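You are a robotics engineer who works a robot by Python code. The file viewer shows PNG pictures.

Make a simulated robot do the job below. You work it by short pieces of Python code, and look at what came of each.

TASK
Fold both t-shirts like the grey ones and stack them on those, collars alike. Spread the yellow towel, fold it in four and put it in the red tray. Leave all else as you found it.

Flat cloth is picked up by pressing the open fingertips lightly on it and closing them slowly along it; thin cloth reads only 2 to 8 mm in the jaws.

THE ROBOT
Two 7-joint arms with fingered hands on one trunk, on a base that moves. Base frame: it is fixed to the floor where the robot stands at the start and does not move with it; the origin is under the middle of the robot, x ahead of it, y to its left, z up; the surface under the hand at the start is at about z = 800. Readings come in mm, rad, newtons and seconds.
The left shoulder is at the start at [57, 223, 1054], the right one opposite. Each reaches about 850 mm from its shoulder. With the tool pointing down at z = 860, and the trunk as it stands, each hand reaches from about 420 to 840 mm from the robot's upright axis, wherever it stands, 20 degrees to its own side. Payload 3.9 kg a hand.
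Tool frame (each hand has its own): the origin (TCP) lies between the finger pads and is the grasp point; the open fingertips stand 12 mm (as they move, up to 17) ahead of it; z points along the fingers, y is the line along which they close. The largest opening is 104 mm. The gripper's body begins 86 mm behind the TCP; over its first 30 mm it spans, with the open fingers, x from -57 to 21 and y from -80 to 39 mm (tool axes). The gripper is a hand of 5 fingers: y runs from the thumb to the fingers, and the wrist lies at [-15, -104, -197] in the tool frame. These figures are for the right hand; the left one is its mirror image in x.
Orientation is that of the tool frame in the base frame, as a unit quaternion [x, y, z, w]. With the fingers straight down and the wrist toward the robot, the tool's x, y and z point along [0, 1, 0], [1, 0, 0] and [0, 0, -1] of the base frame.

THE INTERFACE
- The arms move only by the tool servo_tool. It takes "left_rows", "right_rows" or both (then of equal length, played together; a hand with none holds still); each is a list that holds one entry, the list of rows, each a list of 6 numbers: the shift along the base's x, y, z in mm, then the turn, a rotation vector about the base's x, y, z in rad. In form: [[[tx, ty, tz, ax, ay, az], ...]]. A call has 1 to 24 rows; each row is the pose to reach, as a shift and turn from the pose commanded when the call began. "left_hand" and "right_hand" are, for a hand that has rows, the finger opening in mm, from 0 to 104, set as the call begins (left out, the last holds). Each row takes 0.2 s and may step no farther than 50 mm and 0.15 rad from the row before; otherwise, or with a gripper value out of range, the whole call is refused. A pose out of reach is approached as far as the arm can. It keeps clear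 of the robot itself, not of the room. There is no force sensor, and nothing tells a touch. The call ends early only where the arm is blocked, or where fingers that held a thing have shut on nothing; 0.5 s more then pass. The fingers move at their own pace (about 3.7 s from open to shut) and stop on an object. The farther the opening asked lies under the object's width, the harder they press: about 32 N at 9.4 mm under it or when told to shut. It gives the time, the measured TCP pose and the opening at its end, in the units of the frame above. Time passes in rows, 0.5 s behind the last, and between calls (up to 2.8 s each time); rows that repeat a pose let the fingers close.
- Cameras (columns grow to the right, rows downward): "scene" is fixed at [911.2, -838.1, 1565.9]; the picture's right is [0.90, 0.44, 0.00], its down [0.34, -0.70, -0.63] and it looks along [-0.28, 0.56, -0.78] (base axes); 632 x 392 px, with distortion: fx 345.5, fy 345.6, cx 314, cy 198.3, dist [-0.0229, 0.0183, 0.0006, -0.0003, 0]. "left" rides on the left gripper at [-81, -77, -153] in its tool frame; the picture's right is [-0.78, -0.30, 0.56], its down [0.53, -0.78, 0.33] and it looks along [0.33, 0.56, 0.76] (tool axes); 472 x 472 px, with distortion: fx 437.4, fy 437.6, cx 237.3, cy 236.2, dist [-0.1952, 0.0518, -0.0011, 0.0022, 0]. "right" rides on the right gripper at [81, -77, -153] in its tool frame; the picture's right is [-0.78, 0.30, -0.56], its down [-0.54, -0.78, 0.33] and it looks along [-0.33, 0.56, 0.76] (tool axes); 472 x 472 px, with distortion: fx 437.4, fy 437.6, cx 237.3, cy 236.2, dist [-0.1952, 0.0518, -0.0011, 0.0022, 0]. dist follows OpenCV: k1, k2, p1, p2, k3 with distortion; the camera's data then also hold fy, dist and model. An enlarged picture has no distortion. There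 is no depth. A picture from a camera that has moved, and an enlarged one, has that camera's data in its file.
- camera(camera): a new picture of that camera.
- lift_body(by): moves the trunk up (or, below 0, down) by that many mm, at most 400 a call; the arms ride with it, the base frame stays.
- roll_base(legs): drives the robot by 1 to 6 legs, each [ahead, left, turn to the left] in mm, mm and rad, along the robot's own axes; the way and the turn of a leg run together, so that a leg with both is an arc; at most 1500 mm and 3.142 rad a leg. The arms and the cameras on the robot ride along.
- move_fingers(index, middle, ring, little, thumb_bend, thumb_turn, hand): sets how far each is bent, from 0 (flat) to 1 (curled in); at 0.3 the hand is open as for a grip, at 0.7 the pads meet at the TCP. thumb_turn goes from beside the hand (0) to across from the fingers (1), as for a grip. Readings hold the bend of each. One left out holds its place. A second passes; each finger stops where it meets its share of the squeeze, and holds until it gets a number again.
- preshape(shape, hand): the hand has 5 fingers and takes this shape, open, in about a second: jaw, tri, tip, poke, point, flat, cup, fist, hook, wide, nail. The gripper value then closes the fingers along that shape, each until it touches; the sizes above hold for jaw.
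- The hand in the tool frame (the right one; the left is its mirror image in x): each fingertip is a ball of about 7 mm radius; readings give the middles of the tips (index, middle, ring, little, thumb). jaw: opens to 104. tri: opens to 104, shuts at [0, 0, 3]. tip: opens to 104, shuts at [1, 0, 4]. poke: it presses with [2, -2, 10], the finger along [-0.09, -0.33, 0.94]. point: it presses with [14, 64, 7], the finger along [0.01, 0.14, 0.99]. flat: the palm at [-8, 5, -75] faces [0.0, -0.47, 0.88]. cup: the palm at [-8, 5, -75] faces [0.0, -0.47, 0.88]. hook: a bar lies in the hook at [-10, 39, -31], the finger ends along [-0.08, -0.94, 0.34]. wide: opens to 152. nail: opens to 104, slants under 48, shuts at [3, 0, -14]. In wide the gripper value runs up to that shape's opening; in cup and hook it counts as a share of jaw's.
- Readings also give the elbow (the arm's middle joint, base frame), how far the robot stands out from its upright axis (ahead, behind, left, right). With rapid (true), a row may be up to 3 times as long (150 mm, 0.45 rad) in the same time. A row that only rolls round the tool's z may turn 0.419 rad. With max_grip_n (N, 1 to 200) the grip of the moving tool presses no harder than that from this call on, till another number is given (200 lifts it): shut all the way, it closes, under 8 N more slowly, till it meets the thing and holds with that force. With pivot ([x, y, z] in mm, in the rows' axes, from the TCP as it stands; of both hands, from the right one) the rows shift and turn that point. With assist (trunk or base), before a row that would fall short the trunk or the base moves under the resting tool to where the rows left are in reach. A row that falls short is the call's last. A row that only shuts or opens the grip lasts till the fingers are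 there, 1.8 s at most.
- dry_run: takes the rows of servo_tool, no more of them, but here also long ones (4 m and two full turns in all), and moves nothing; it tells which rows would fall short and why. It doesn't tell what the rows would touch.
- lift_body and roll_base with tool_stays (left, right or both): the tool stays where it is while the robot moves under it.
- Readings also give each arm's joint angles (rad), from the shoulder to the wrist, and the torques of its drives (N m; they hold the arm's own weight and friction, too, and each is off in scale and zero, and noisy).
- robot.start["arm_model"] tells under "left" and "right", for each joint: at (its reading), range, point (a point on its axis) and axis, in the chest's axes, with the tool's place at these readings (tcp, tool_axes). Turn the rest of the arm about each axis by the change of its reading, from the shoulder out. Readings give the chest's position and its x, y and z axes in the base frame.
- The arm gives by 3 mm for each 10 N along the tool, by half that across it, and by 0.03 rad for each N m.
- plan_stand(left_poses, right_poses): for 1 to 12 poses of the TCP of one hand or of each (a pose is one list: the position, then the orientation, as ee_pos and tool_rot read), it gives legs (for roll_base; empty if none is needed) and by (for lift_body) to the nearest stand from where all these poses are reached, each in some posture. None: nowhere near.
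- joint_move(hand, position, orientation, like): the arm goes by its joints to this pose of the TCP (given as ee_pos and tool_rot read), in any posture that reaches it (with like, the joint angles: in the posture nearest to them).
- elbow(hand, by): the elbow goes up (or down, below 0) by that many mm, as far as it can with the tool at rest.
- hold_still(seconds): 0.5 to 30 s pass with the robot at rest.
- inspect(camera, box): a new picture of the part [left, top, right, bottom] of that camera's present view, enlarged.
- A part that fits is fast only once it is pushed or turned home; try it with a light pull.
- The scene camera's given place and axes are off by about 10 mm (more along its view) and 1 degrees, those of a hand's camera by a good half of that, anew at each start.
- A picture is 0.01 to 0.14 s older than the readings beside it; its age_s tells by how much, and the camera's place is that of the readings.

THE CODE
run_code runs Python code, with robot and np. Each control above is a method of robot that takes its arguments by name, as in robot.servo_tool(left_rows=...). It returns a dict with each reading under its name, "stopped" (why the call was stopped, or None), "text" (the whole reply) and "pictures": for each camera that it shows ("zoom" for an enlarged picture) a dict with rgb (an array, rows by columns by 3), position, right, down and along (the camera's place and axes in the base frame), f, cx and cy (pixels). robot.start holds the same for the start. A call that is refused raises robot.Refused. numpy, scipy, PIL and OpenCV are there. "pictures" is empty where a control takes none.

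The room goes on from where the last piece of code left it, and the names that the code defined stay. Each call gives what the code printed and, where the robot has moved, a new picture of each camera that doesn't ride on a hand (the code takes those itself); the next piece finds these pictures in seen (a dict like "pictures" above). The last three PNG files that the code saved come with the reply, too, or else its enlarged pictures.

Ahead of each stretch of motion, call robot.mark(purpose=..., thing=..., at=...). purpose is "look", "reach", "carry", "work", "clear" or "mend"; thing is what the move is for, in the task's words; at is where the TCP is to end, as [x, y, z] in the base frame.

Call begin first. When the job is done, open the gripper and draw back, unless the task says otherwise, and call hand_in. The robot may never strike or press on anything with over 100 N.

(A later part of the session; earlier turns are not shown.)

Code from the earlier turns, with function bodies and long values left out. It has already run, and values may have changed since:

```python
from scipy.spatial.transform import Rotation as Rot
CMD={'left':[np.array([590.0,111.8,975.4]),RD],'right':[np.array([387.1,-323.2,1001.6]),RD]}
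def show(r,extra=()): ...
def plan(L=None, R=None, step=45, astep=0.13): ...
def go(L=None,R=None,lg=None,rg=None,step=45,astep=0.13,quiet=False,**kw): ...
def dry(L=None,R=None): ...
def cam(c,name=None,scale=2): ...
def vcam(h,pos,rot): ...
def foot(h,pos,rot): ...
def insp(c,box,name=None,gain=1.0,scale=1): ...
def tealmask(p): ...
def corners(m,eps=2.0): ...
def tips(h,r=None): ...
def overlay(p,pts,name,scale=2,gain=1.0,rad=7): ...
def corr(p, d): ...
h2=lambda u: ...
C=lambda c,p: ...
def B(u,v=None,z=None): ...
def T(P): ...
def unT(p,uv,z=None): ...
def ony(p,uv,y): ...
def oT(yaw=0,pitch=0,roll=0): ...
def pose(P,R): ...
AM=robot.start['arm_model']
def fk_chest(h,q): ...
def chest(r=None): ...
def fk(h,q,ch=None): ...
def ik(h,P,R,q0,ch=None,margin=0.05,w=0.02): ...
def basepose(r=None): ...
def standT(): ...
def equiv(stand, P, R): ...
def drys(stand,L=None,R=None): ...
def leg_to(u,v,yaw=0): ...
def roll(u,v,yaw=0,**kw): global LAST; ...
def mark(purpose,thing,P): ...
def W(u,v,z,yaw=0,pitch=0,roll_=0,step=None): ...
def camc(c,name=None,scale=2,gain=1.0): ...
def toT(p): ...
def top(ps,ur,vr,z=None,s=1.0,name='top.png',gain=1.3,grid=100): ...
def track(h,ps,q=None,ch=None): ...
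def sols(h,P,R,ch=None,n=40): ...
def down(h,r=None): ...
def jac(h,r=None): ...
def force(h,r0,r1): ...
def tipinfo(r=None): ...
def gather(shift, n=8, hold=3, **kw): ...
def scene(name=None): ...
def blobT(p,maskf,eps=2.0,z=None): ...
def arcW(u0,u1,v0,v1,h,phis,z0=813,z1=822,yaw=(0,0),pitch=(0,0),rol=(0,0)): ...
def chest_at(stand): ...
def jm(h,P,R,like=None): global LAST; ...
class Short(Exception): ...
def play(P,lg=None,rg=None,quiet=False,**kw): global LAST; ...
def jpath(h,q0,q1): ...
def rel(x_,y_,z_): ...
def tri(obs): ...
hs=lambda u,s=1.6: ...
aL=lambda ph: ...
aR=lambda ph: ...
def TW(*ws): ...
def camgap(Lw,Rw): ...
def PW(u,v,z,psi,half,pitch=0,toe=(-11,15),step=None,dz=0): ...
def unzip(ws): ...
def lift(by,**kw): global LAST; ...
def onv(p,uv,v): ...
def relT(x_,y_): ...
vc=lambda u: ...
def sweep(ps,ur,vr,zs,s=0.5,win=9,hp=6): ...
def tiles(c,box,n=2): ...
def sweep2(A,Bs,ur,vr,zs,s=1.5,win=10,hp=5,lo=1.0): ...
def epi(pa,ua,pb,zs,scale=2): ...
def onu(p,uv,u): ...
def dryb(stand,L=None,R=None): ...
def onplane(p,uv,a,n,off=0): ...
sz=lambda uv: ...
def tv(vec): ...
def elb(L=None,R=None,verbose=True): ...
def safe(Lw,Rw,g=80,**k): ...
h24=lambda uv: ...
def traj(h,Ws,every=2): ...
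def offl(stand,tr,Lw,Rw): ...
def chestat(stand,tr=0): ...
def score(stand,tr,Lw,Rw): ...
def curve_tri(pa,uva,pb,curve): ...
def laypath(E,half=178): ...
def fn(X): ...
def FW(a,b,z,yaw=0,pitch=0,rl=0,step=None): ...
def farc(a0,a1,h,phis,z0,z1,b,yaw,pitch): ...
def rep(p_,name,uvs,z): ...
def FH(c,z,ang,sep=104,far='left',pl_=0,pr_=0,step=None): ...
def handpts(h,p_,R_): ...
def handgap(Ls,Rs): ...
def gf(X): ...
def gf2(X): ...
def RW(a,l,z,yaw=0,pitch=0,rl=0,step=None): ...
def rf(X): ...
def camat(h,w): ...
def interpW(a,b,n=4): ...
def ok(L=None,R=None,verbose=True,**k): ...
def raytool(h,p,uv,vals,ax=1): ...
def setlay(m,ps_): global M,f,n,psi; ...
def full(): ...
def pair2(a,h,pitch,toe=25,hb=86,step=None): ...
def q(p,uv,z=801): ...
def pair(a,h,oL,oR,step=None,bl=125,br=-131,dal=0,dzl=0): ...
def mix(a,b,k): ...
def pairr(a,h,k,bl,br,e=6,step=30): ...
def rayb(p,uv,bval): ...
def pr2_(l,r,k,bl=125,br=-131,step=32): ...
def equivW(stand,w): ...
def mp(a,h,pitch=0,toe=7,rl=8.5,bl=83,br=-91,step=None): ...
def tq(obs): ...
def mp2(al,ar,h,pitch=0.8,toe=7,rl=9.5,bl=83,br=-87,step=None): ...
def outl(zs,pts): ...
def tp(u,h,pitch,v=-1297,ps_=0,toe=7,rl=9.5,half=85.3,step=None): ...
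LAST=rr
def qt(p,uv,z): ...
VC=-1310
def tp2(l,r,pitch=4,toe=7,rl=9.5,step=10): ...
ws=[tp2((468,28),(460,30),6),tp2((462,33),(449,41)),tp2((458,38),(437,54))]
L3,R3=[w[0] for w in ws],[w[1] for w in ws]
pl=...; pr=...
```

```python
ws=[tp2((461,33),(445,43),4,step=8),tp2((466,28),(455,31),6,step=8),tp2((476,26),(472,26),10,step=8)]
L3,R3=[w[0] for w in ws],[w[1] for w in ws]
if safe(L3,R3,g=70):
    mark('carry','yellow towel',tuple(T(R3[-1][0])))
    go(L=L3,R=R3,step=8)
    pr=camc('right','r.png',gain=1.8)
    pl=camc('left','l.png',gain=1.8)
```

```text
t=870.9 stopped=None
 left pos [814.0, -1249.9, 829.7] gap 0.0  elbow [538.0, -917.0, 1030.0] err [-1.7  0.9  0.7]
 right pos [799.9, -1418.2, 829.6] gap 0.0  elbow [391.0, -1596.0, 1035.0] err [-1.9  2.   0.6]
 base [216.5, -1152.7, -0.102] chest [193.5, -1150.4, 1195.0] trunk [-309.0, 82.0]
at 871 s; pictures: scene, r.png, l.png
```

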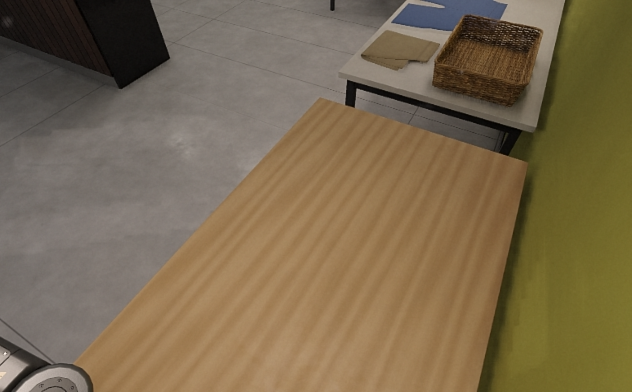

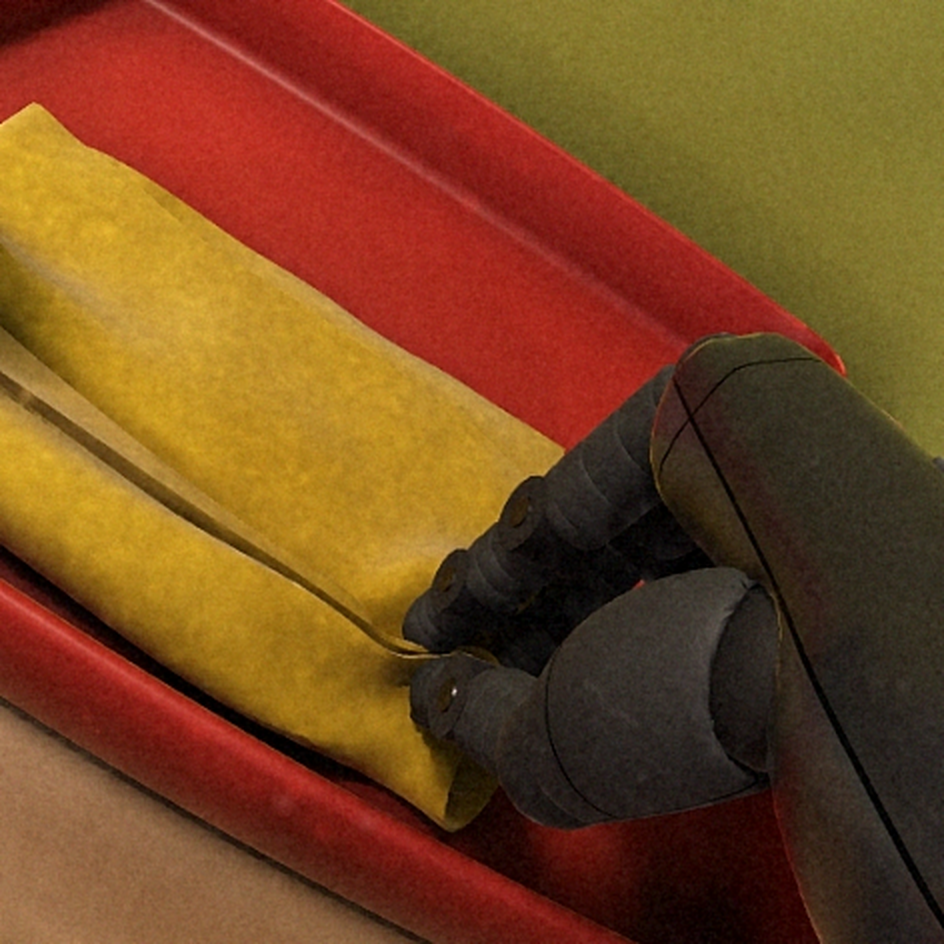

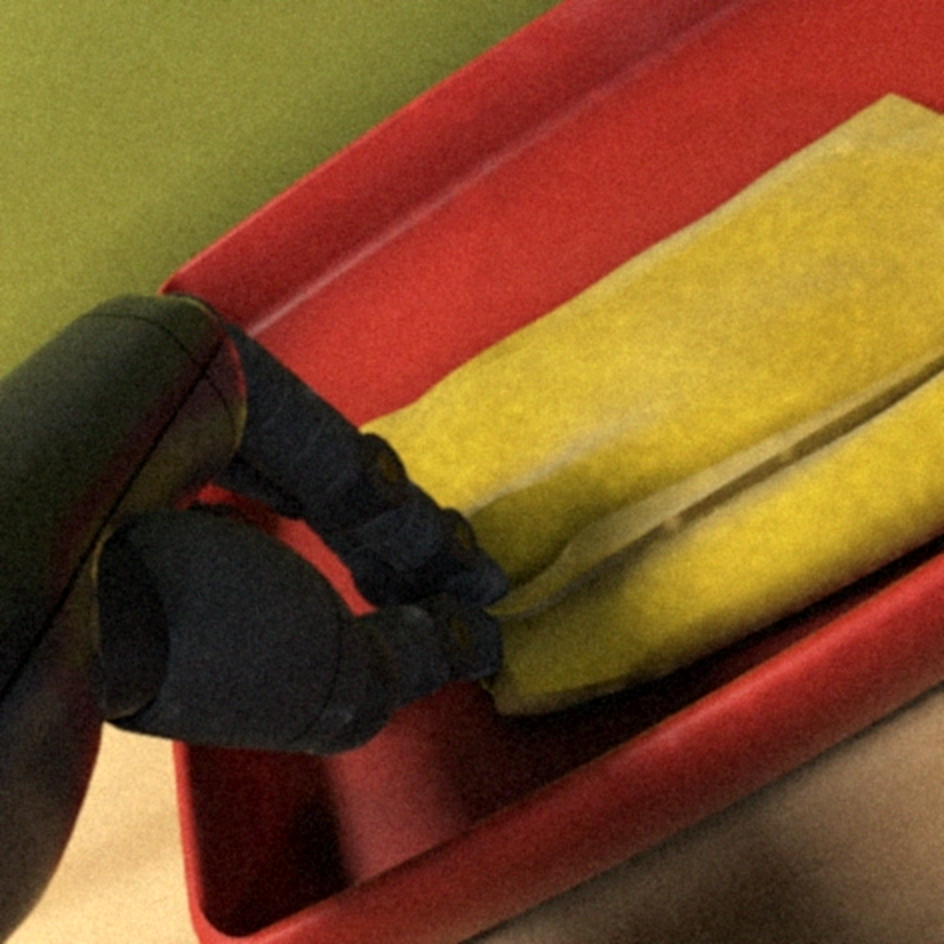

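```python
up=[(495,85,14),(540,160,24),(630,203,36),(718,198,44),(722,140,44)]
dn=[(685,115,42),(642,76,36),(600,46,29),(565,26,23),(512,23,17)]
ws=[tp(*p_,v=VC,step=25) for p_ in up+dn]
L3,R3=[w[0] for w in ws],[w[1] for w in ws]
print(camgap(L3,R3),ok(L3,R3),elb(L3,R3,verbose=False))
for w in R3[3:]:
    print(np.round(T(w[0])),'wrist',np.round(T(w[0]+w[1].apply([-15,-104,-197]))),'cam',np.round(T(w[0]+w[1].apply([81,-77,-153]))),'thenar',np.round(T(w[0]+w[1].apply([0,-80,-100]))))
```

```text
['left hand would fall short: row 4, 5, 6, 7 (row 4: the arm is stretched; short by 38.0 mm and 0.052 rad; another posture of the arm reaches the last pose; with assist the', 'right hand would fall short: row 4, 5, 6 (row 4: the arm is stretched; short by 29.0 mm and 0.052 rad; another posture of the arm reaches the last pose; with assist the r']
[82, 80, 75, 70, 70, 71, 75, 78, 80, 81] False {'left': (1037, 1081, array([ 1.17, -0.35, -0.88,  0.08,  0.18, -0.43,  0.85])), 'right': (1041, 1067, array([ 1.24,  0.15, -2.52,  0.08,  0.31,  0.52,  2.25]))}
[  718. -1395.  1001.] wrist [  511. -1447.  1067.] cam [  549. -1345.  1070.] thenar [  592. -1413.  1017.]
[  722. -1395.   943.] wrist [  515. -1447.  1009.] cam [  553. -1345.  1012.] thenar [  596. -1413.   959.]
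[  685. -1395.   918.] wrist [  481. -1448.   991.] cam [  518. -1346.   993.] thenar [  560. -1414.   938.]
[  642. -1395.   879.] wrist [  447. -1450.   973.] cam [  483. -1347.   970.] thenar [  520. -1416.   912.]
[  600. -1395.   849.] wrist [  419. -1453.   967.] cam [  452. -1349.   958.] thenar [  483. -1418.   897.]
[  565. -1395.   829.] wrist [  398. -1454.   965.] cam [  428. -1350.   952.] thenar [  454. -1419.   889.]
[  512. -1395.   826.] wrist [  361. -1455.   979.] cam [  387. -1351.   961.] thenar [  408. -1420.   897.]
at 871 s; pictures: scene
```

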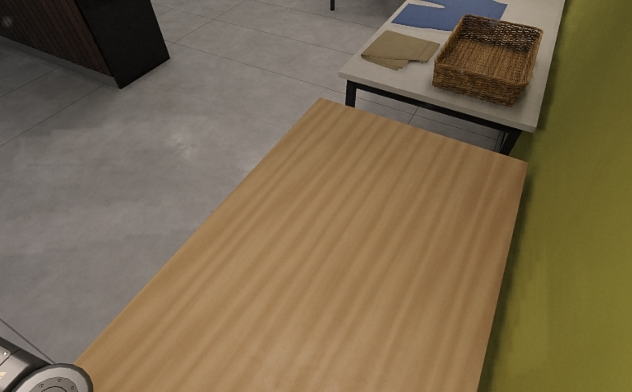

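```python
print(LAST['chest position'],LAST['trunk travel left (down, up)'])
def mk(vc,um=714,pf=48,ps_=0):
    up=[(540,160,24),(630,203,38),(um,196,pf),(um,150,pf)]
    dn=[(680,118,44),(642,78,36),(600,46,29),(565,26,23),(512,23,17)]
    ws=[tp(*p_,v=vc,ps_=ps_,toe=8,rl=10.5,step=25) for p_ in up+dn]
    return [w[0] for w in ws],[w[1] for w in ws]
for vc in (-1310,-1290):
  for pf in (45,58):
    L3,R3=mk(vc,714,pf)
    for stand in [(-127.8,-1162.4,-2.5),(-127.8,-1200,-2.5)]:
        print(vc,pf,stand,[(tr,score(stand,tr,L3,R3)) for tr in (100,60,30,0,-40)])
```

```text
[193.5, -1150.4, 1195.0] [-309.0, 82.0]
-1310 45 (-127.8, -1162.4, -2.5) [(100, (-1, 0)), (60, (-1, 0)), (30, (np.float64(0.17), 928)), (0, (np.float64(0.23), 909)), (-40, (np.float64(0.27), 880))]
-1310 45 (-127.8, -1200, -2.5) [(100, (-1, 0)), (60, (np.float64(0.18), 944)), (30, (np.float64(0.25), 927)), (0, (np.float64(0.29), 905)), (-40, (np.float64(0.32), 877))]
-1310 58 (-127.8, -1162.4, -2.5) [(100, (-1, 0)), (60, (-1, 0)), (30, (np.float64(0.17), 914)), (0, (np.float64(0.24), 902)), (-40, (np.float64(0.3), 885))]
-1310 58 (-127.8, -1200, -2.5) [(100, (-1, 0)), (60, (np.float64(0.16), 926)), (30, (np.float64(0.25), 916)), (0, (np.float64(0.3), 903)), (-40, (np.float64(0.35), 883))]
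-1290 45 (-127.8, -1162.4, -2.5) [(100, (-1, 0)), (60, (np.float64(0.14), 942)), (30, (np.float64(0.22), 928)), (0, (np.float64(0.27), 907)), (-40, (np.float64(0.3), 879))]
-1290 45 (-127.8, -1200, -2.5) [(100, (-1, 0)), (60, (np.float64(0.22), 945)), (30, (np.float64(0.28), 926)), (0, (np.float64(0.32), 904)), (-40, (np.float64(0.35), 876))]
-1290 58 (-127.8, -1162.4, -2.5) [(100, (-1, 0)), (60, (np.float64(0.1), 924)), (30, (np.float64(0.22), 915)), (0, (np.float64(0.28), 902)), (-40, (np.float64(0.33), 884))]
-1290 58 (-127.8, -1200, -2.5) [(100, (-1, 0)), (60, (np.float64(0.21), 929)), (30, (np.float64(0.28), 918)), (0, (np.float64(0.32), 904)), (-40, (np.float64(0.37), 883))]
at 871 s; pictures: none, as the robot has not moved
```

```python
print(standT())
print(CMD)
tipinfo()
```

```text
(array([ -127.9, -1162.2]), np.float64(-2.49))
{'left': [array([  815.7 , -1250.76,   829.  ]), Rotation.from_matrix(array([[ 0.18,  0.97,  0.14],
                            [ 0.97, -0.15, -0.19],
                            [-0.17,  0.17, -0.97]]))], 'right': [array([  801.77, -1420.19,   829.  ]), Rotation.from_matrix(array([[-0.06,  0.98,  0.16],
                            [ 0.98,  0.03,  0.17],
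                            [ 0.17,  0.17, -0.97]]))]}
left tcp [  474.3 -1224.3   829.7] tips z [820.8 819.9 818.2 826.9 819.4] bend [0.67, 0.72, 0.72, 0.72, 0.7, 1.0] gap 0.0 tq [16.68, 0.21, 5.59, 2.22, -0.88, 0.25, -0.03]
right tcp [  470.  -1393.1   829.6] tips z [819.  817.9 817.7 827.7 817.9] bend [0.69, 0.71, 0.72, 0.72, 0.69, 1.0] gap 0.0 tq [14.15, 3.63, 5.88, 2.05, -0.46, 0.4, -0.11]
at 871 s; pictures: none, as the robot has not moved
```

```python
pl=camc('left','l.png',gain=1.3); pr=camc('right','r.png',gain=1.3); ps=camc('scene','s.png')
```

```text
at 871 s; pictures: l.png, r.png, s.png
```

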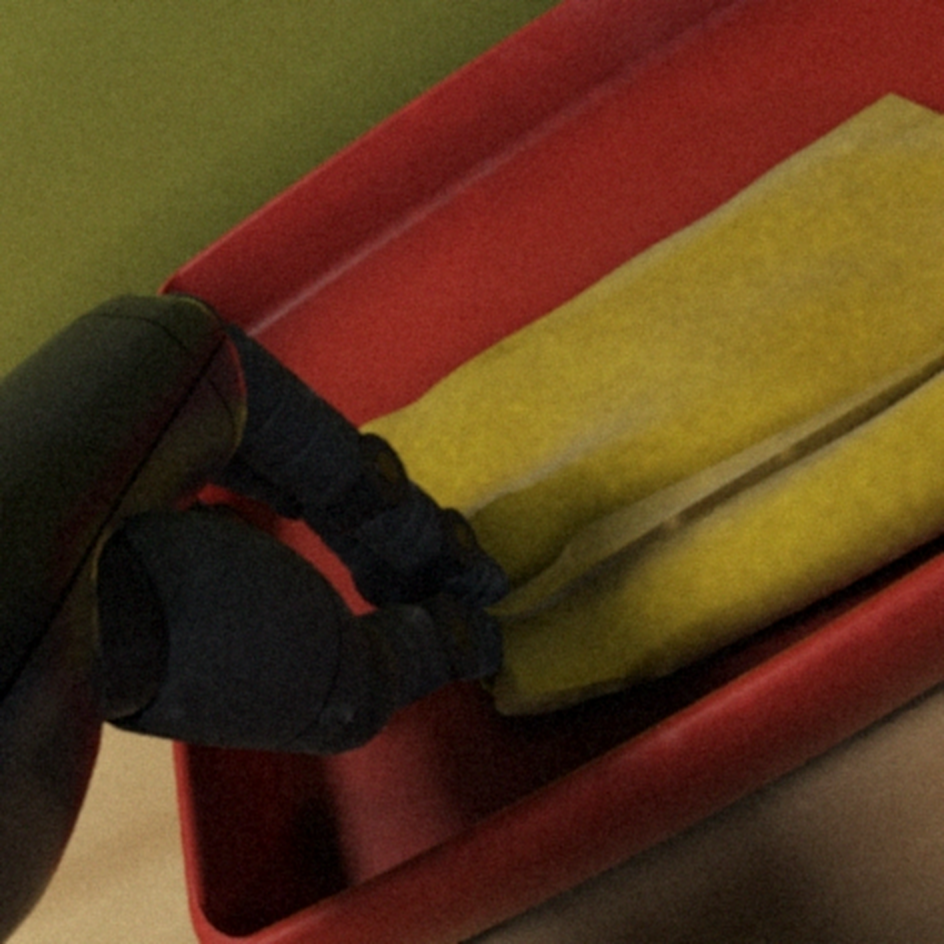

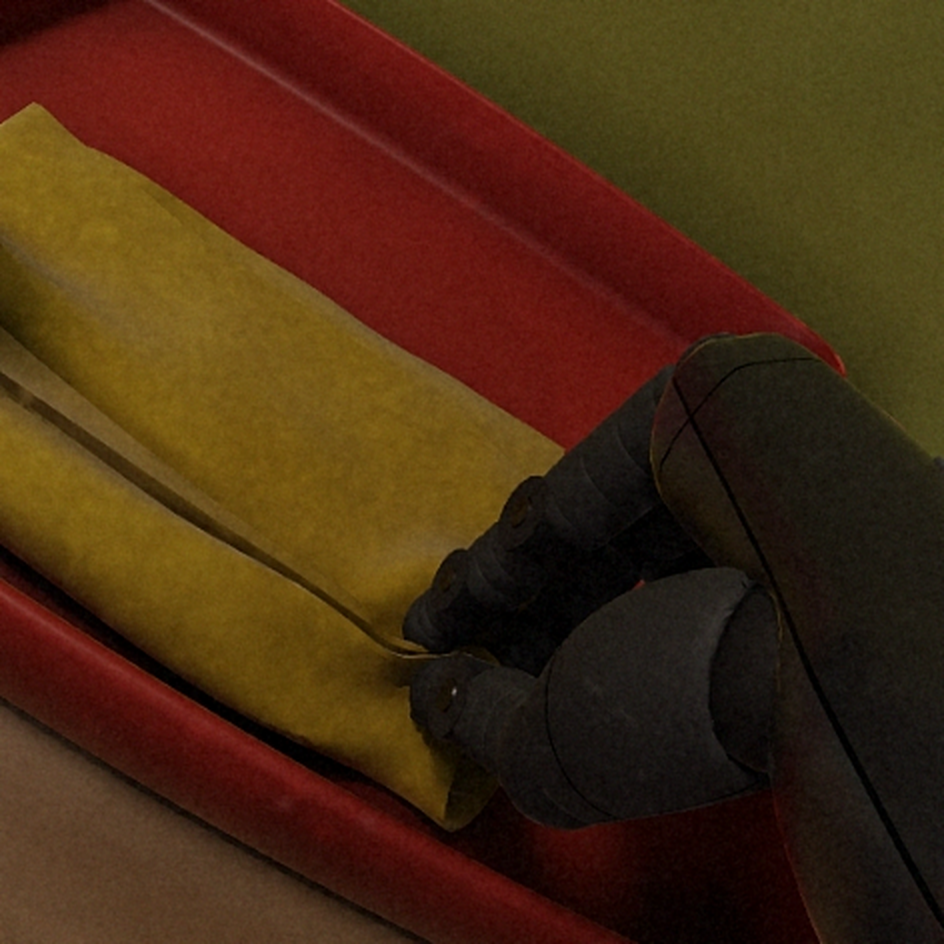

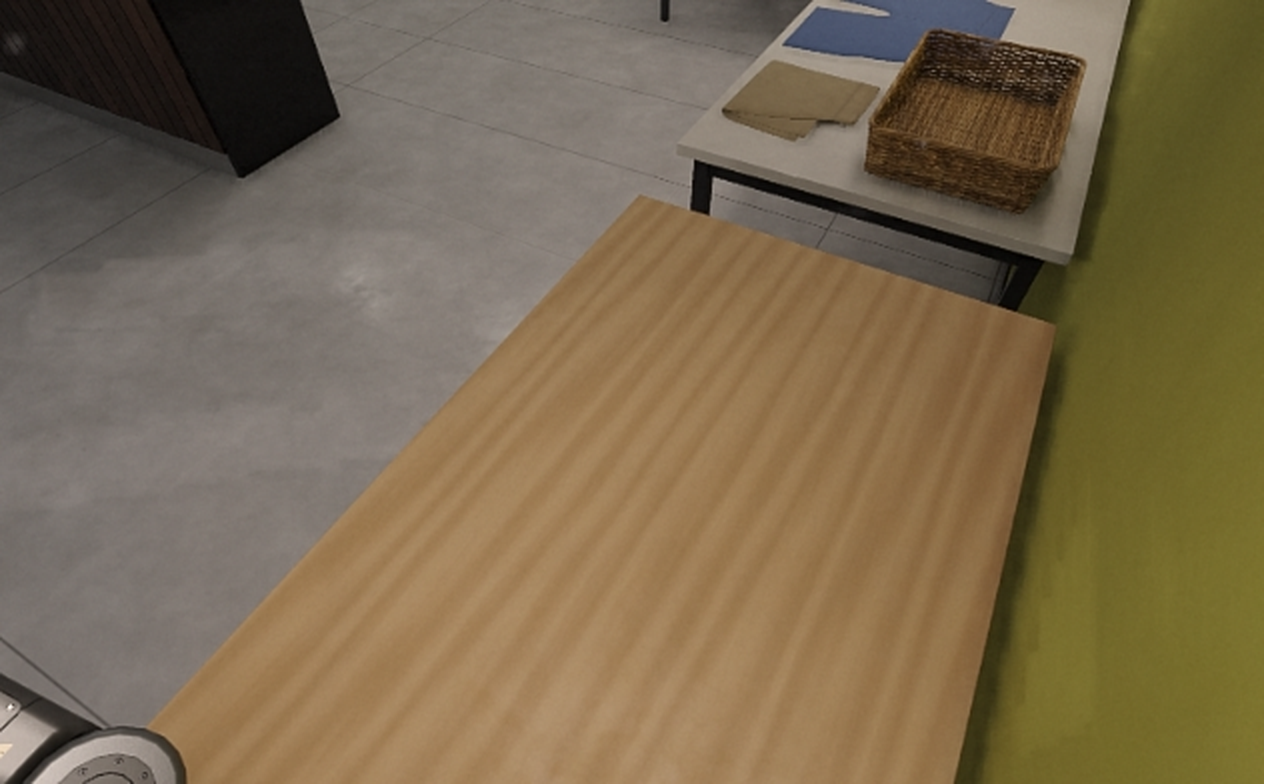

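```python
ws=[tp(*p_,v=VC,toe=8,rl=10.5,step=25) for p_ in [(490,70,13),(540,160,24),(600,200,36)]]
Lw=[w[0] for w in ws]; Rw=[w[1] for w in ws]
print(ok(Lw,Rw)); elb(Lw,Rw)
st=(-127.9,-1162.2,-2.49)
for tr in (130,100,80,60,45,30,10):
    for vc in (-1310,-1300):
        L_,R_=mk(vc,714,48)
        print(tr,vc,score(st,tr,L_,R_), score(st,tr,L_[:6],R_[:6]))
```

```text
True
{'left': (1037, 1086, array([ 1.24,  0.11, -1.24,  1.06,  0.03, -0.8 ,  1.37])), 'right': (1043, 1065, array([ 1.08,  0.57, -0.93,  1.2 ,  0.59, -0.48,  0.67]))}
130 -1310 (-1, 0) (-1, 0)
130 -1300 (-1, 0) (-1, 0)
100 -1310 (-1, 0) (-1, 0)
100 -1300 (-1, 0) (-1, 0)
80 -1310 (-1, 0) (-1, 0)
80 -1300 (-1, 0) (-1, 0)
60 -1310 (-1, 0) (-1, 0)
60 -1300 (np.float64(0.1), 939) (np.float64(0.1), 957)
45 -1310 (np.float64(0.13), 933) (np.float64(0.13), 946)
45 -1300 (np.float64(0.16), 934) (np.float64(0.16), 948)
30 -1310 (np.float64(0.18), 926) (np.float64(0.18), 937)
30 -1300 (np.float64(0.2), 926) (np.float64(0.2), 938)
10 -1310 (np.float64(0.22), 914) (np.float64(0.22), 923)
10 -1300 (np.float64(0.24), 914) (np.float64(0.24), 923)
at 871 s; pictures: scene
```

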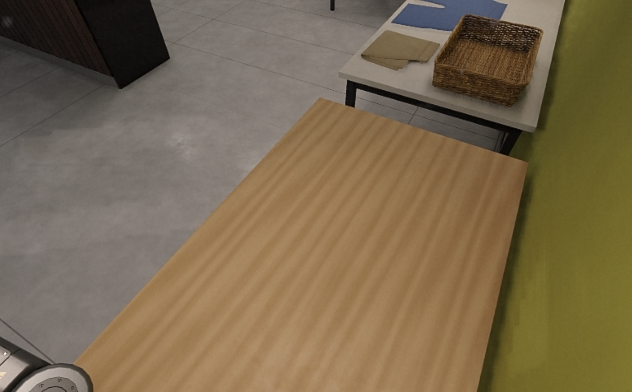

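```python
mark('mend','yellow towel',(600,VC,1003))
r=go(Lw,Rw)
tipinfo()
pl=camc('left','l.png',gain=1.3); pr=camc('right','r.png',gain=1.5)
```

```text
t=873.6 stopped=None
 left pos [938.2, -1257.9, 1004.3] gap 0.0  elbow [564.0, -941.0, 1086.0] err [-1.3 -0.2  1.3]
 right pos [927.9, -1426.0, 1003.2] gap 0.0  elbow [441.0, -1565.0, 1064.1] err [-1.6  2.   0.2]
 base [216.5, -1152.7, -0.102] chest [194.7, -1150.5, 1195.0] trunk [-309.0, 82.0]
left tcp [  598.7 -1225.   1004.3] tips z [997.9 993.  992.4 999.2 996.3] bend [0.65, 0.74, 0.72, 0.72, 0.7, 1.0] gap 0.0 tq [19.26, 0.91, 6.15, 1.58, -1.03, 0.07, -0.06]
right tcp [  598.3 -1393.4  1003.2] tips z [995.7 991.9 990.9 999.2 989.1] bend [0.69, 0.71, 0.72, 0.72, 0.69, 1.0] gap 0.0 tq [18.08, 2.63, 6.4, 2.33, -0.5, 0.57, -0.11]
at 874 s; pictures: scene, l.png, r.png
```

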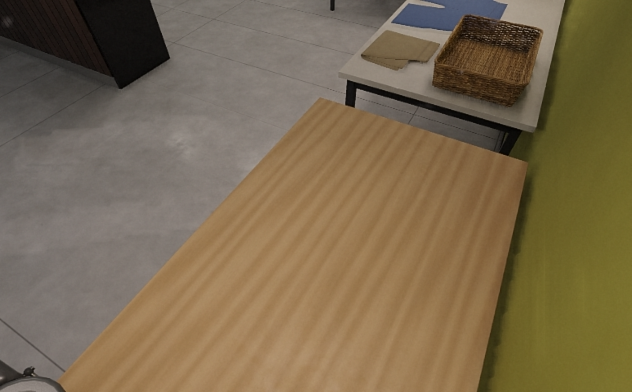

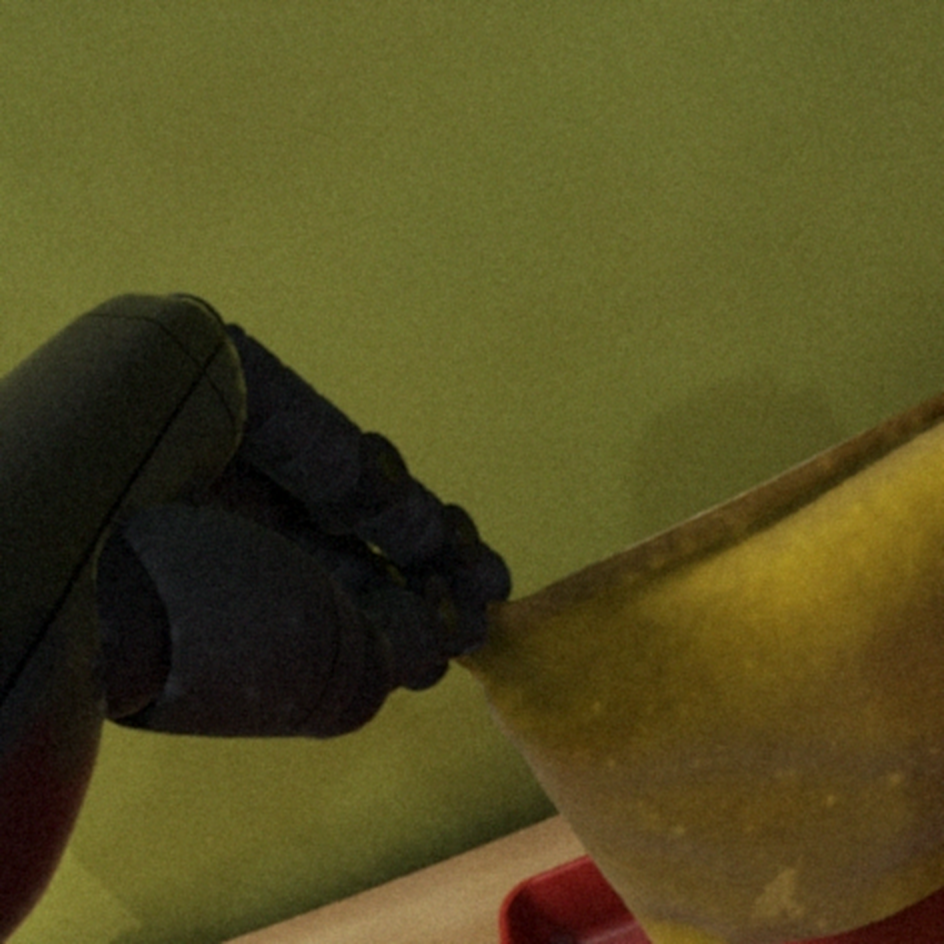

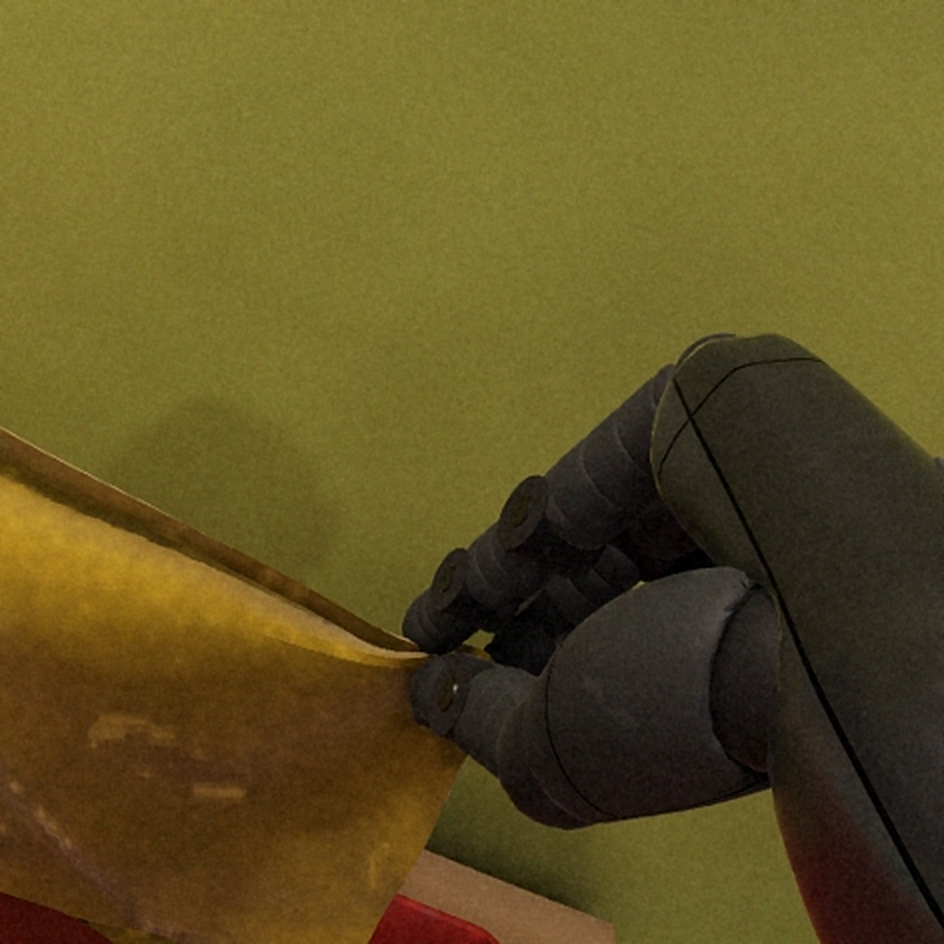

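```python
mark('mend','yellow towel',(600,VC,1003))
r=lift(-95,tool_stays='both')
tipinfo()
print(LAST['left_joint angles'],LAST['right_joint angles'])
L_,R_=mk(VC,714,48)
print(ok(L_[1:],R_[1:])); 
for i in range(2,len(L_)+1): print(i,elb(L_[1:i],R_[1:i],False))
```

```text
t=876.6 stopped=None
 left pos [937.9, -1257.2, 1005.9] gap 0.0  elbow [601.0, -926.0, 1029.0] err [0. 0. 0.]
 right pos [928.1, -1426.0, 1004.5] gap 0.0  elbow [466.0, -1589.0, 1001.0] err [0. 0. 0.]
 base [216.5, -1152.7, -0.102] chest [219.8, -1153.0, 1098.0] trunk [-214.0, 177.0]
 chest axes [[0.9878, -0.1042, -0.1159], [0.105, 0.9945, 0.0011], [0.1151, -0.0133, 0.9933]]
[array([  598.4, -1224.3,  1005.9]), array([  598.5, -1393.4,  1004.5])]
left tcp [  598.4 -1224.3  1005.9] tips z [ 999.5  994.6  994.1 1000.8  997.9] bend [0.65, 0.74, 0.72, 0.72, 0.7, 1.0] gap 0.0 tq [18.47, 1.47, 6.54, 0.52, -1.21, 0.14, -0.1]
right tcp [  598.5 -1393.4  1004.5] tips z [ 997.   993.2  992.2 1000.5  990.4] bend [0.69, 0.71, 0.72, 0.72, 0.69, 1.0] gap 0.0 tq [17.08, 3.0, 6.43, 0.84, -0.71, 0.67, -0.19]
[1.459, 0.183, -1.182, 1.29, 0.215, -1.016, 1.241] [1.286, 0.649, -0.883, 1.419, 0.667, -0.731, 0.677]
True
2 {'left': (1031, 1033, array([ 1.48,  0.12, -1.18,  1.11,  0.18, -0.9 ,  1.24])), 'right': (1002, 1005, array([ 1.32,  0.58, -0.9 ,  1.25,  0.68, -0.63,  0.61]))}
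3 {'left': (1031, 1051, array([ 1.53, -0.15, -1.17,  0.42, -0.19, -0.43,  1.51])), 'right': (1002, 1024, array([ 1.43,  0.35, -0.98,  0.71,  0.78, -0.21,  0.44]))}
4 {'left': (1031, 1037, array([ 1.48, -0.2 , -1.2 ,  0.28, -0.42, -0.35,  1.76])), 'right': (1002, 1006, array([ 1.37,  0.32, -1.  ,  0.65,  0.78, -0.11,  0.43]))}
5 {'left': (996, 996, array([ 1.36, -0.03, -1.17,  0.71, -0.23, -0.57,  1.51])), 'right': (964, 964, array([ 1.2 ,  0.39, -0.81,  0.9 ,  0.59, -0.28,  0.47]))}
6 {'left': (977, 977, array([ 1.3 ,  0.06, -1.2 ,  0.92, -0.02, -0.7 ,  1.35])), 'right': (949, 949, array([ 1.13,  0.48, -0.83,  1.07,  0.64, -0.43,  0.49]))}
7 {'left': (962, 962, array([ 1.25,  0.13, -1.22,  1.1 ,  0.11, -0.83,  1.28])), 'right': (939, 939, array([ 1.06,  0.56, -0.84,  1.23,  0.66, -0.57,  0.52]))}
8 {'left': (955, 955, array([ 1.22,  0.17, -1.23,  1.22,  0.22, -0.92,  1.24])), 'right': (936, 936, array([ 1.03,  0.62, -0.86,  1.35,  0.71, -0.67,  0.54]))}
9 {'left': (950, 950, array([ 1.2 ,  0.23, -1.23,  1.42,  0.31, -1.09,  1.22])), 'right': (936, 939, array([ 0.98,  0.73, -0.86,  1.55,  0.75, -0.82,  0.6 ]))}
at 877 s; pictures: scene
```

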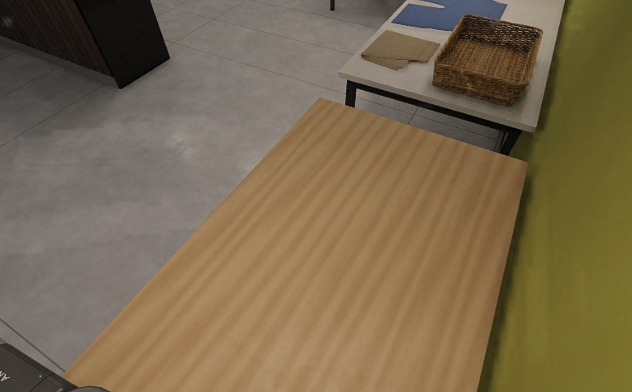

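```python
def boxd(p):
    lo=np.array([0,-1475,790]); hi=np.array([350,-1190,900])
    return np.linalg.norm(np.maximum(0,np.maximum(lo-p,p-hi)))
def armclear(L,R):
    P=plan(L,R); out={}
    for h in P:
        q_=np.array(LAST[h+'_joint angles']); dm=[]
        for p_,R__ in P[h]:
            q_,ep,er=ik(h,p_,R__,q_,None); pts=fk(h,q_)[2]
            e_=T(pts[3]); w_=T(pts[5]); s_=T(pts[1])
            d1=min(boxd(e_+(w_-e_)*t_) for t_ in np.linspace(0,1,15))
            d2=min(boxd(s_+(e_-s_)*t_) for t_ in np.linspace(0,1,15))
            dm.append((round(min(d1,d2)),e_.round(),w_.round()))
        k_=int(np.argmin([d[0] for d in dm]))
        out[h]=(dm[k_],dm[-1])
    return out
print(armclear(L_[1:],R_[1:]))
```

```text
{'left': ((84, array([ 219., -908.,  953.]), array([  387., -1160.,   969.])), (85, array([ 216., -896.,  950.]), array([  362., -1160.,   979.]))), 'right': ((59, array([  135., -1558.,   939.]), array([  420., -1458.,   966.])), (72, array([   97., -1601.,   939.]), array([  362., -1460.,   979.])))}
at 877 s; pictures: none, as the robot has not moved
```

```python
def raise_q(h,q_,dz):
    p0,R0,pts=fk(h,q_); z0=pts[3][2]; R0=Rot.from_matrix(R0)
    for it in range(200):
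        p_,Rr,pp,ax=fk_chest(h,q_)
        J=np.vstack([np.cross(ax,p_-pp).T/300,ax.T]); ns=np.linalg.svd(J)[2][-1]
        if fk(h,q_+0.01*ns)[2][3][2]<fk(h,q_-0.01*ns)[2][3][2]: ns=-ns
        q_,_,_=ik(h,p0,R0,q_+0.02*ns)
        if fk(h,q_)[2][3][2]>=z0+dz: break
    return q_
for dz in (0,30,50,70):
    q_=np.array(LAST['right_joint angles'])
    if dz: q_=raise_q('right',q_,dz)
    P=plan(None,R_[1:]); rg_=np.array(AM['right']['range']); mm_=9; dm=999; emax=0
    for p_,R__ in P['right']:
        q_,ep,er=ik('right',p_,R__,q_,None); pts=fk('right',q_)[2]; emax=max(emax,ep)
        m_=np.minimum(q_-rg_[:,0],rg_[:,1]-q_); m_[3]=9; 
        if m_.min()<mm_: mm_=m_.min(); j_=m_.argmin()
        e_=T(pts[3]); w_=T(pts[5]); dm=min(dm,min(boxd(e_+(w_-e_)*t_) for t_ in np.linspace(0,1,15)))
    print(dz,round(mm_,2),j_,round(dm),round(emax,1),e_.round(),q_.round(2))
print(AM['right']['range'])
```

```text
0 0.73 1 59 0.1 [   97. -1601.   939.] [ 0.98  0.73 -0.86  1.55  0.75 -0.82  0.6 ]
30 0.74 1 66 0.1 [  102. -1617.   973.] [ 1.12  0.79 -1.09  1.55  0.78 -0.73  0.73]
50 0.75 1 69 0.0 [  107. -1623.   995.] [ 1.23  0.83 -1.25  1.55  0.79 -0.67  0.83]
70 0.75 1 72 0.0 [  113. -1627.  1020.] [ 1.35  0.84 -1.43  1.55  0.79 -0.61  0.93]
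[[-1.15192, 2.96706], [-0.40143, 2.56563], [-2.56563, 2.56563], [0.03491, 2.51327], [-2.86234, 2.86234], [-2.00713, 2.00713], [-3.00197, 3.00197]]
at 877 s; pictures: none, as the robot has not moved
```

```python
up=[(650,204,40),(714,198,47)]
dn=[(714,150,47),(680,116,39),(642,78,29),(600,48,21),(565,28,16),(512,23,12)]
ws=[tp(*p_,v=VC,toe=8,rl=10.5,step=25) for p_ in up+dn]
L_=[w[0] for w in ws]; R_=[w[1] for w in ws]
print(ok(L_,R_), armclear(L_,R_), safe(L_,R_,70))
```

```text
True {'left': ((100, array([ 220., -902.,  957.]), array([  377., -1159.,   992.])), (100, array([ 220., -902.,  957.]), array([  377., -1159.,   992.]))), 'right': ((83, array([  139., -1577.,   968.]), array([  418., -1461.,   986.])), (88, array([  111., -1605.,   967.]), array([  377., -1461.,   992.])))} True
at 877 s; pictures: scene
```

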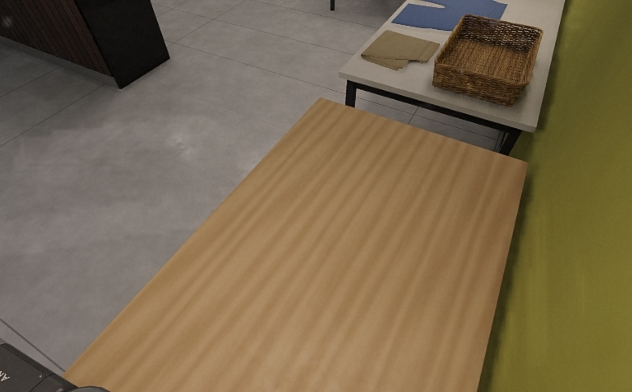

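```python
mark('mend','yellow towel',(714,VC,1001))
r=go(L_[:2],R_[:2])
tipinfo()
pl=camc('left','l.png',gain=1.3); pr=camc('right','r.png',gain=1.5)
```

```text
t=878.3 stopped=None
 left pos [1054.7, -1266.7, 999.4] gap 0.0  elbow [591.0, -1032.0, 1061.0] err [ 1.4 -2.3 -1.6]
 right pos [1044.6, -1435.1, 999.7] gap 0.0  elbow [528.0, -1504.0, 1027.0] err [ 1.3 -0.4 -1.3]
 base [216.5, -1152.7, -0.102] chest [221.0, -1153.5, 1097.9] trunk [-214.0, 177.0]
left tcp [  715.5 -1227.    999.4] tips z [994.7 987.6 987.7 993.2 992.8] bend [0.65, 0.73, 0.72, 0.72, 0.7, 1.0] gap 0.0 tq [20.74, 2.81, 2.79, 0.31, -0.73, -0.41, -0.12]
right tcp [  715.3 -1395.7   999.7] tips z [993.5 989.3 987.2 994.2 984.6] bend [0.69, 0.71, 0.72, 0.72, 0.69, 1.0] gap 0.0 tq [20.34, 1.67, 4.34, 2.05, -0.33, 0.9, -0.14]
at 879 s; pictures: scene, l.png, r.png
```

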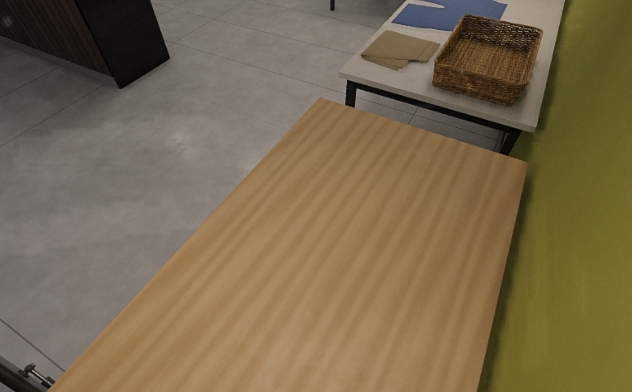

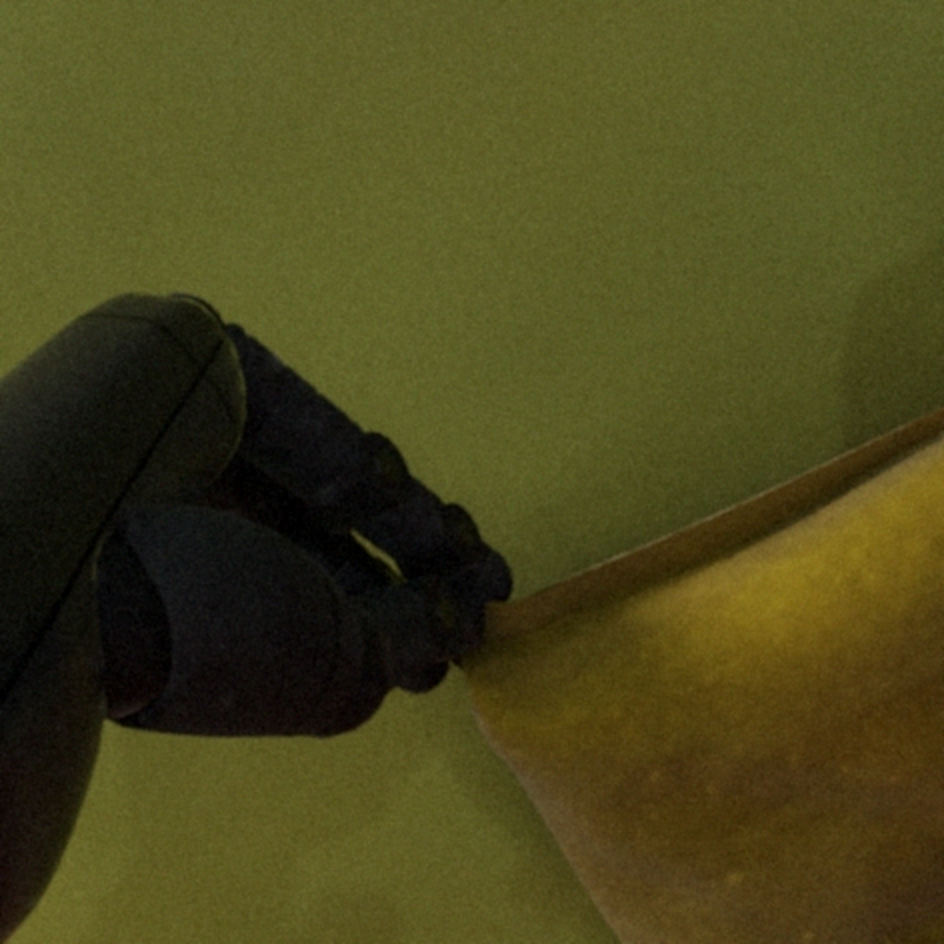

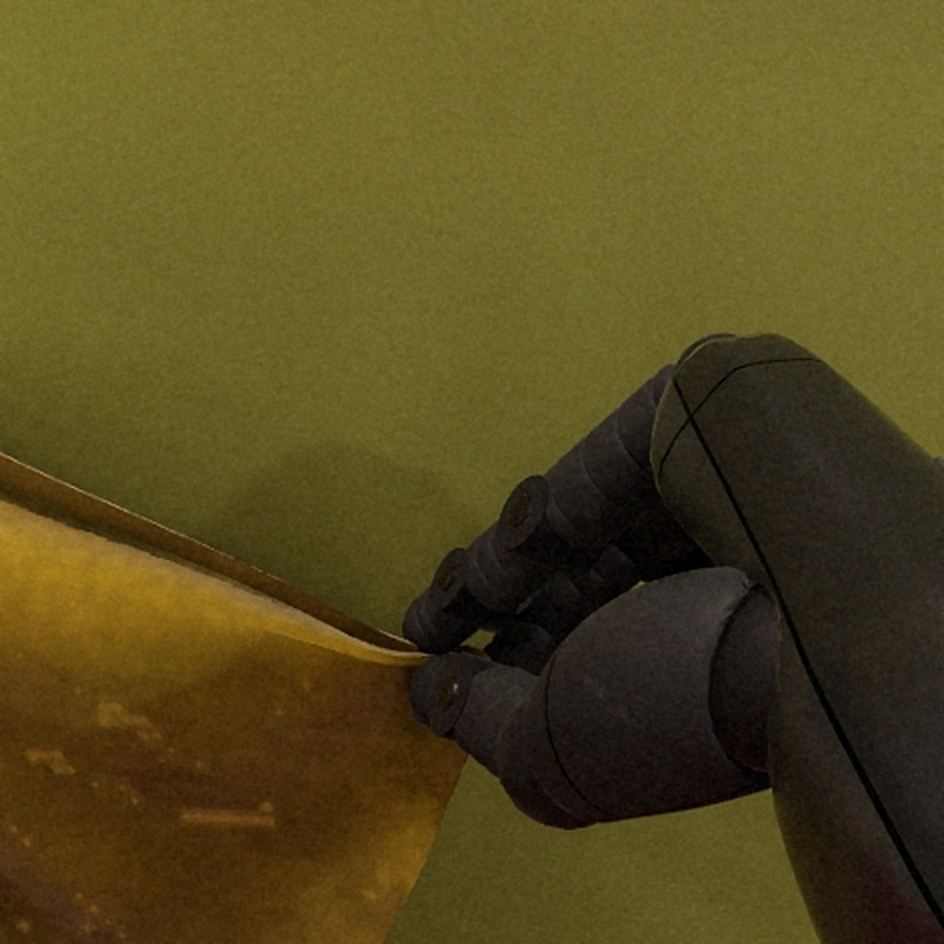

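```python
mark('carry','yellow towel',(642,VC,881))
r=go(L_[2:5],R_[2:5])
tipinfo()
pl=camc('left','l.png',gain=1.3); pr=camc('right','r.png',gain=1.5)
```

```text
t=881.2 stopped=None
 left pos [981.3, -1262.8, 880.0] gap 0.0  elbow [598.0, -965.0, 1020.0] err [-0.1 -2.7 -1. ]
 right pos [972.2, -1429.2, 880.6] gap 0.0  elbow [490.0, -1546.0, 979.0] err [ 0.7  1.2 -0.4]
 base [216.5, -1152.7, -0.102] chest [220.4, -1153.2, 1097.6] trunk [-214.0, 177.0]
left tcp [  642.  -1227.4   880. ] tips z [873.6 868.1 868.1 875.5 878.8] bend [0.65, 0.73, 0.72, 0.72, 0.7, 1.0] gap 0.0 tq [20.32, 4.19, 5.49, -1.24, -1.05, -0.49, -0.18]
right tcp [  642.7 -1394.    880.6] tips z [872.3 868.7 868.1 876.9 868.2] bend [0.69, 0.71, 0.72, 0.72, 0.69, 1.0] gap 0.0 tq [18.66, 4.28, 5.19, 0.74, -0.84, 0.41, -0.24]
at 882 s; pictures: scene, l.png, r.png
```

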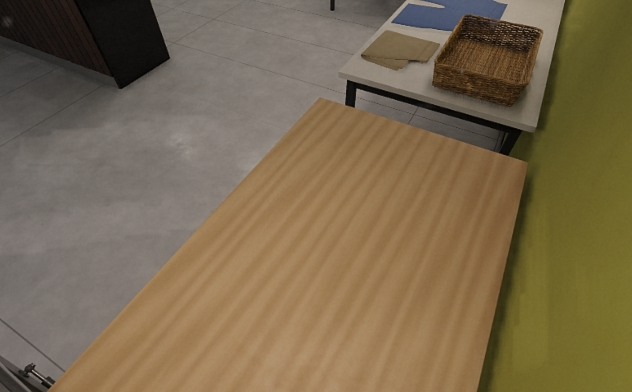

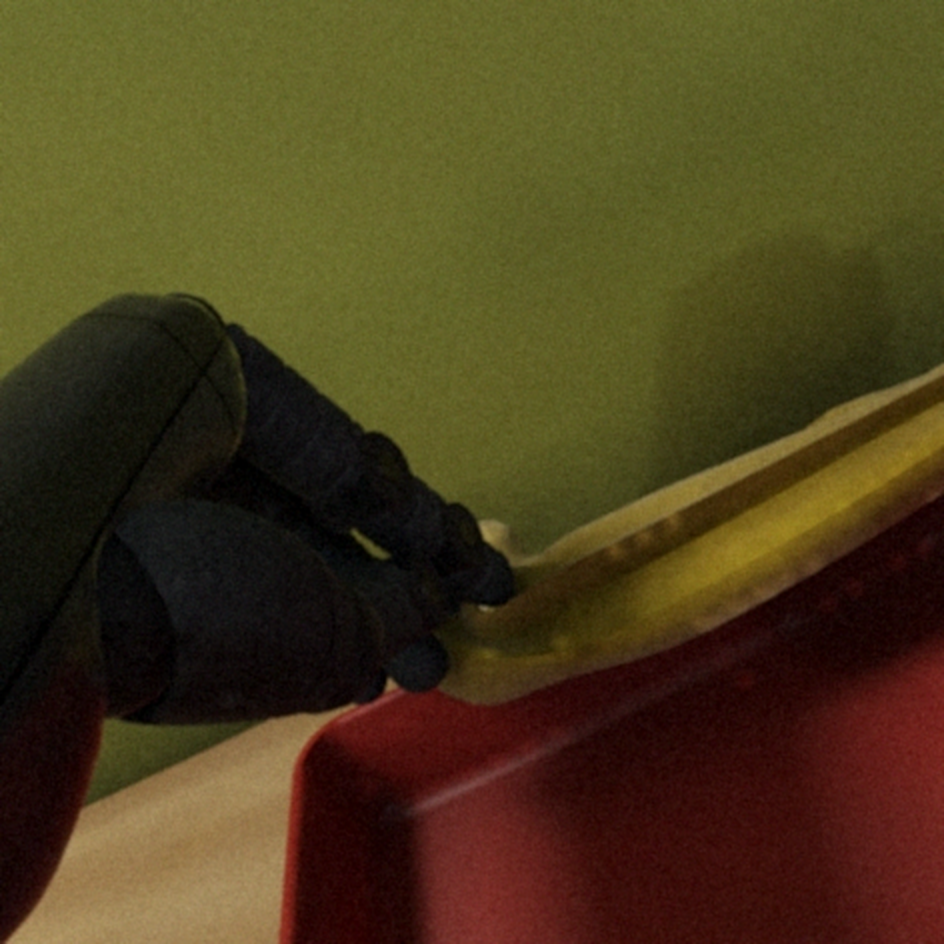

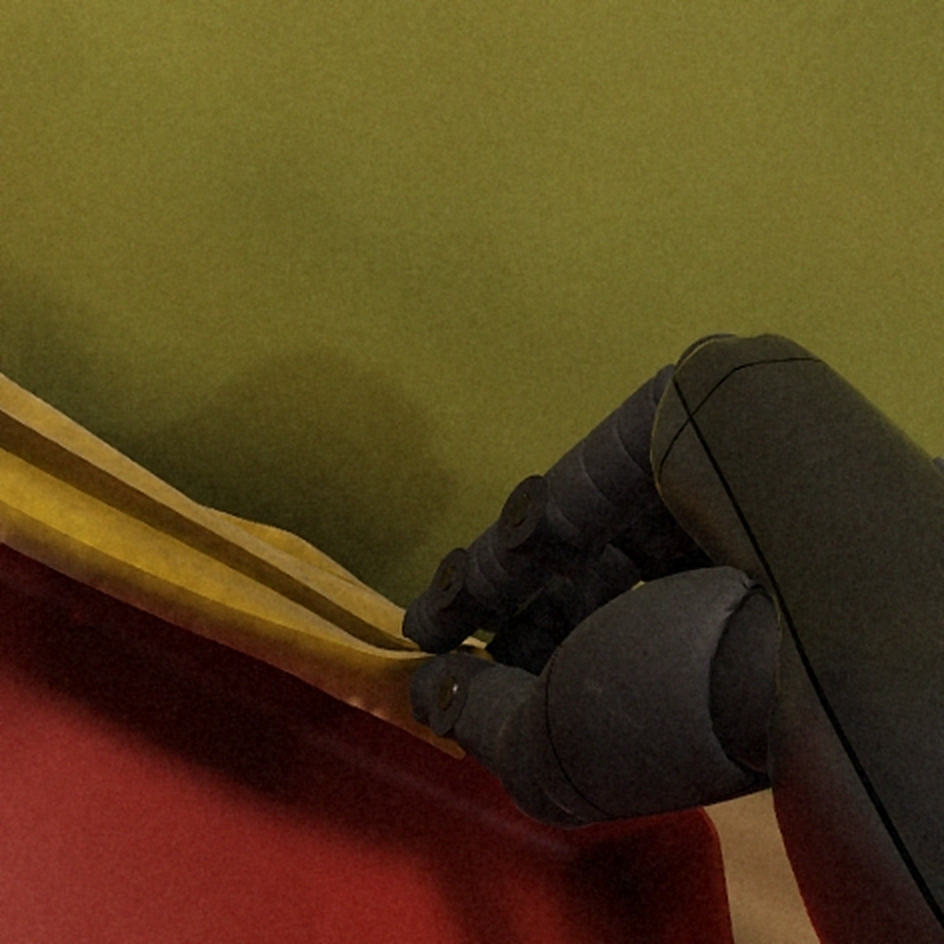

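```python
z1=insp('left',[150,230,310,370],'z1.png',2.0,2)
print({k:LAST[k] for k in LAST if 'left' in k})
```

```text
{'left_ee_pos': [981.3, -1262.8, 880.0], 'left_tool_rot': [0.731, 0.63, 0.087, 0.248], 'left_finger_gap': 0.0, 'left_shape': 'jaw', 'left_bend': [0.65, 0.73, 0.72, 0.72, 0.7, 1.0], 'left_fingertips': [[-7.9, 7.1, 4.9], [11.1, -5.1, 0.5], [26.3, 0.2, 0.2], [42.9, 1.1, -11.5], [1.3, 9.7, -1.7]], 'left_joint angles': [1.449, 0.066, -1.417, 0.866, 0.333, -0.696, 1.321], 'left_joint torques': [20.32, 4.19, 5.49, -1.24, -1.05, -0.49, -0.18], 'left_elbow': [598.0, -965.0, 1020.0], "left joints allow a turn about the tool's z of": [0.524, -0.698], 'trunk travel left (down, up)': [-214.0, 177.0]}
at 882 s; pictures: z1.png
```

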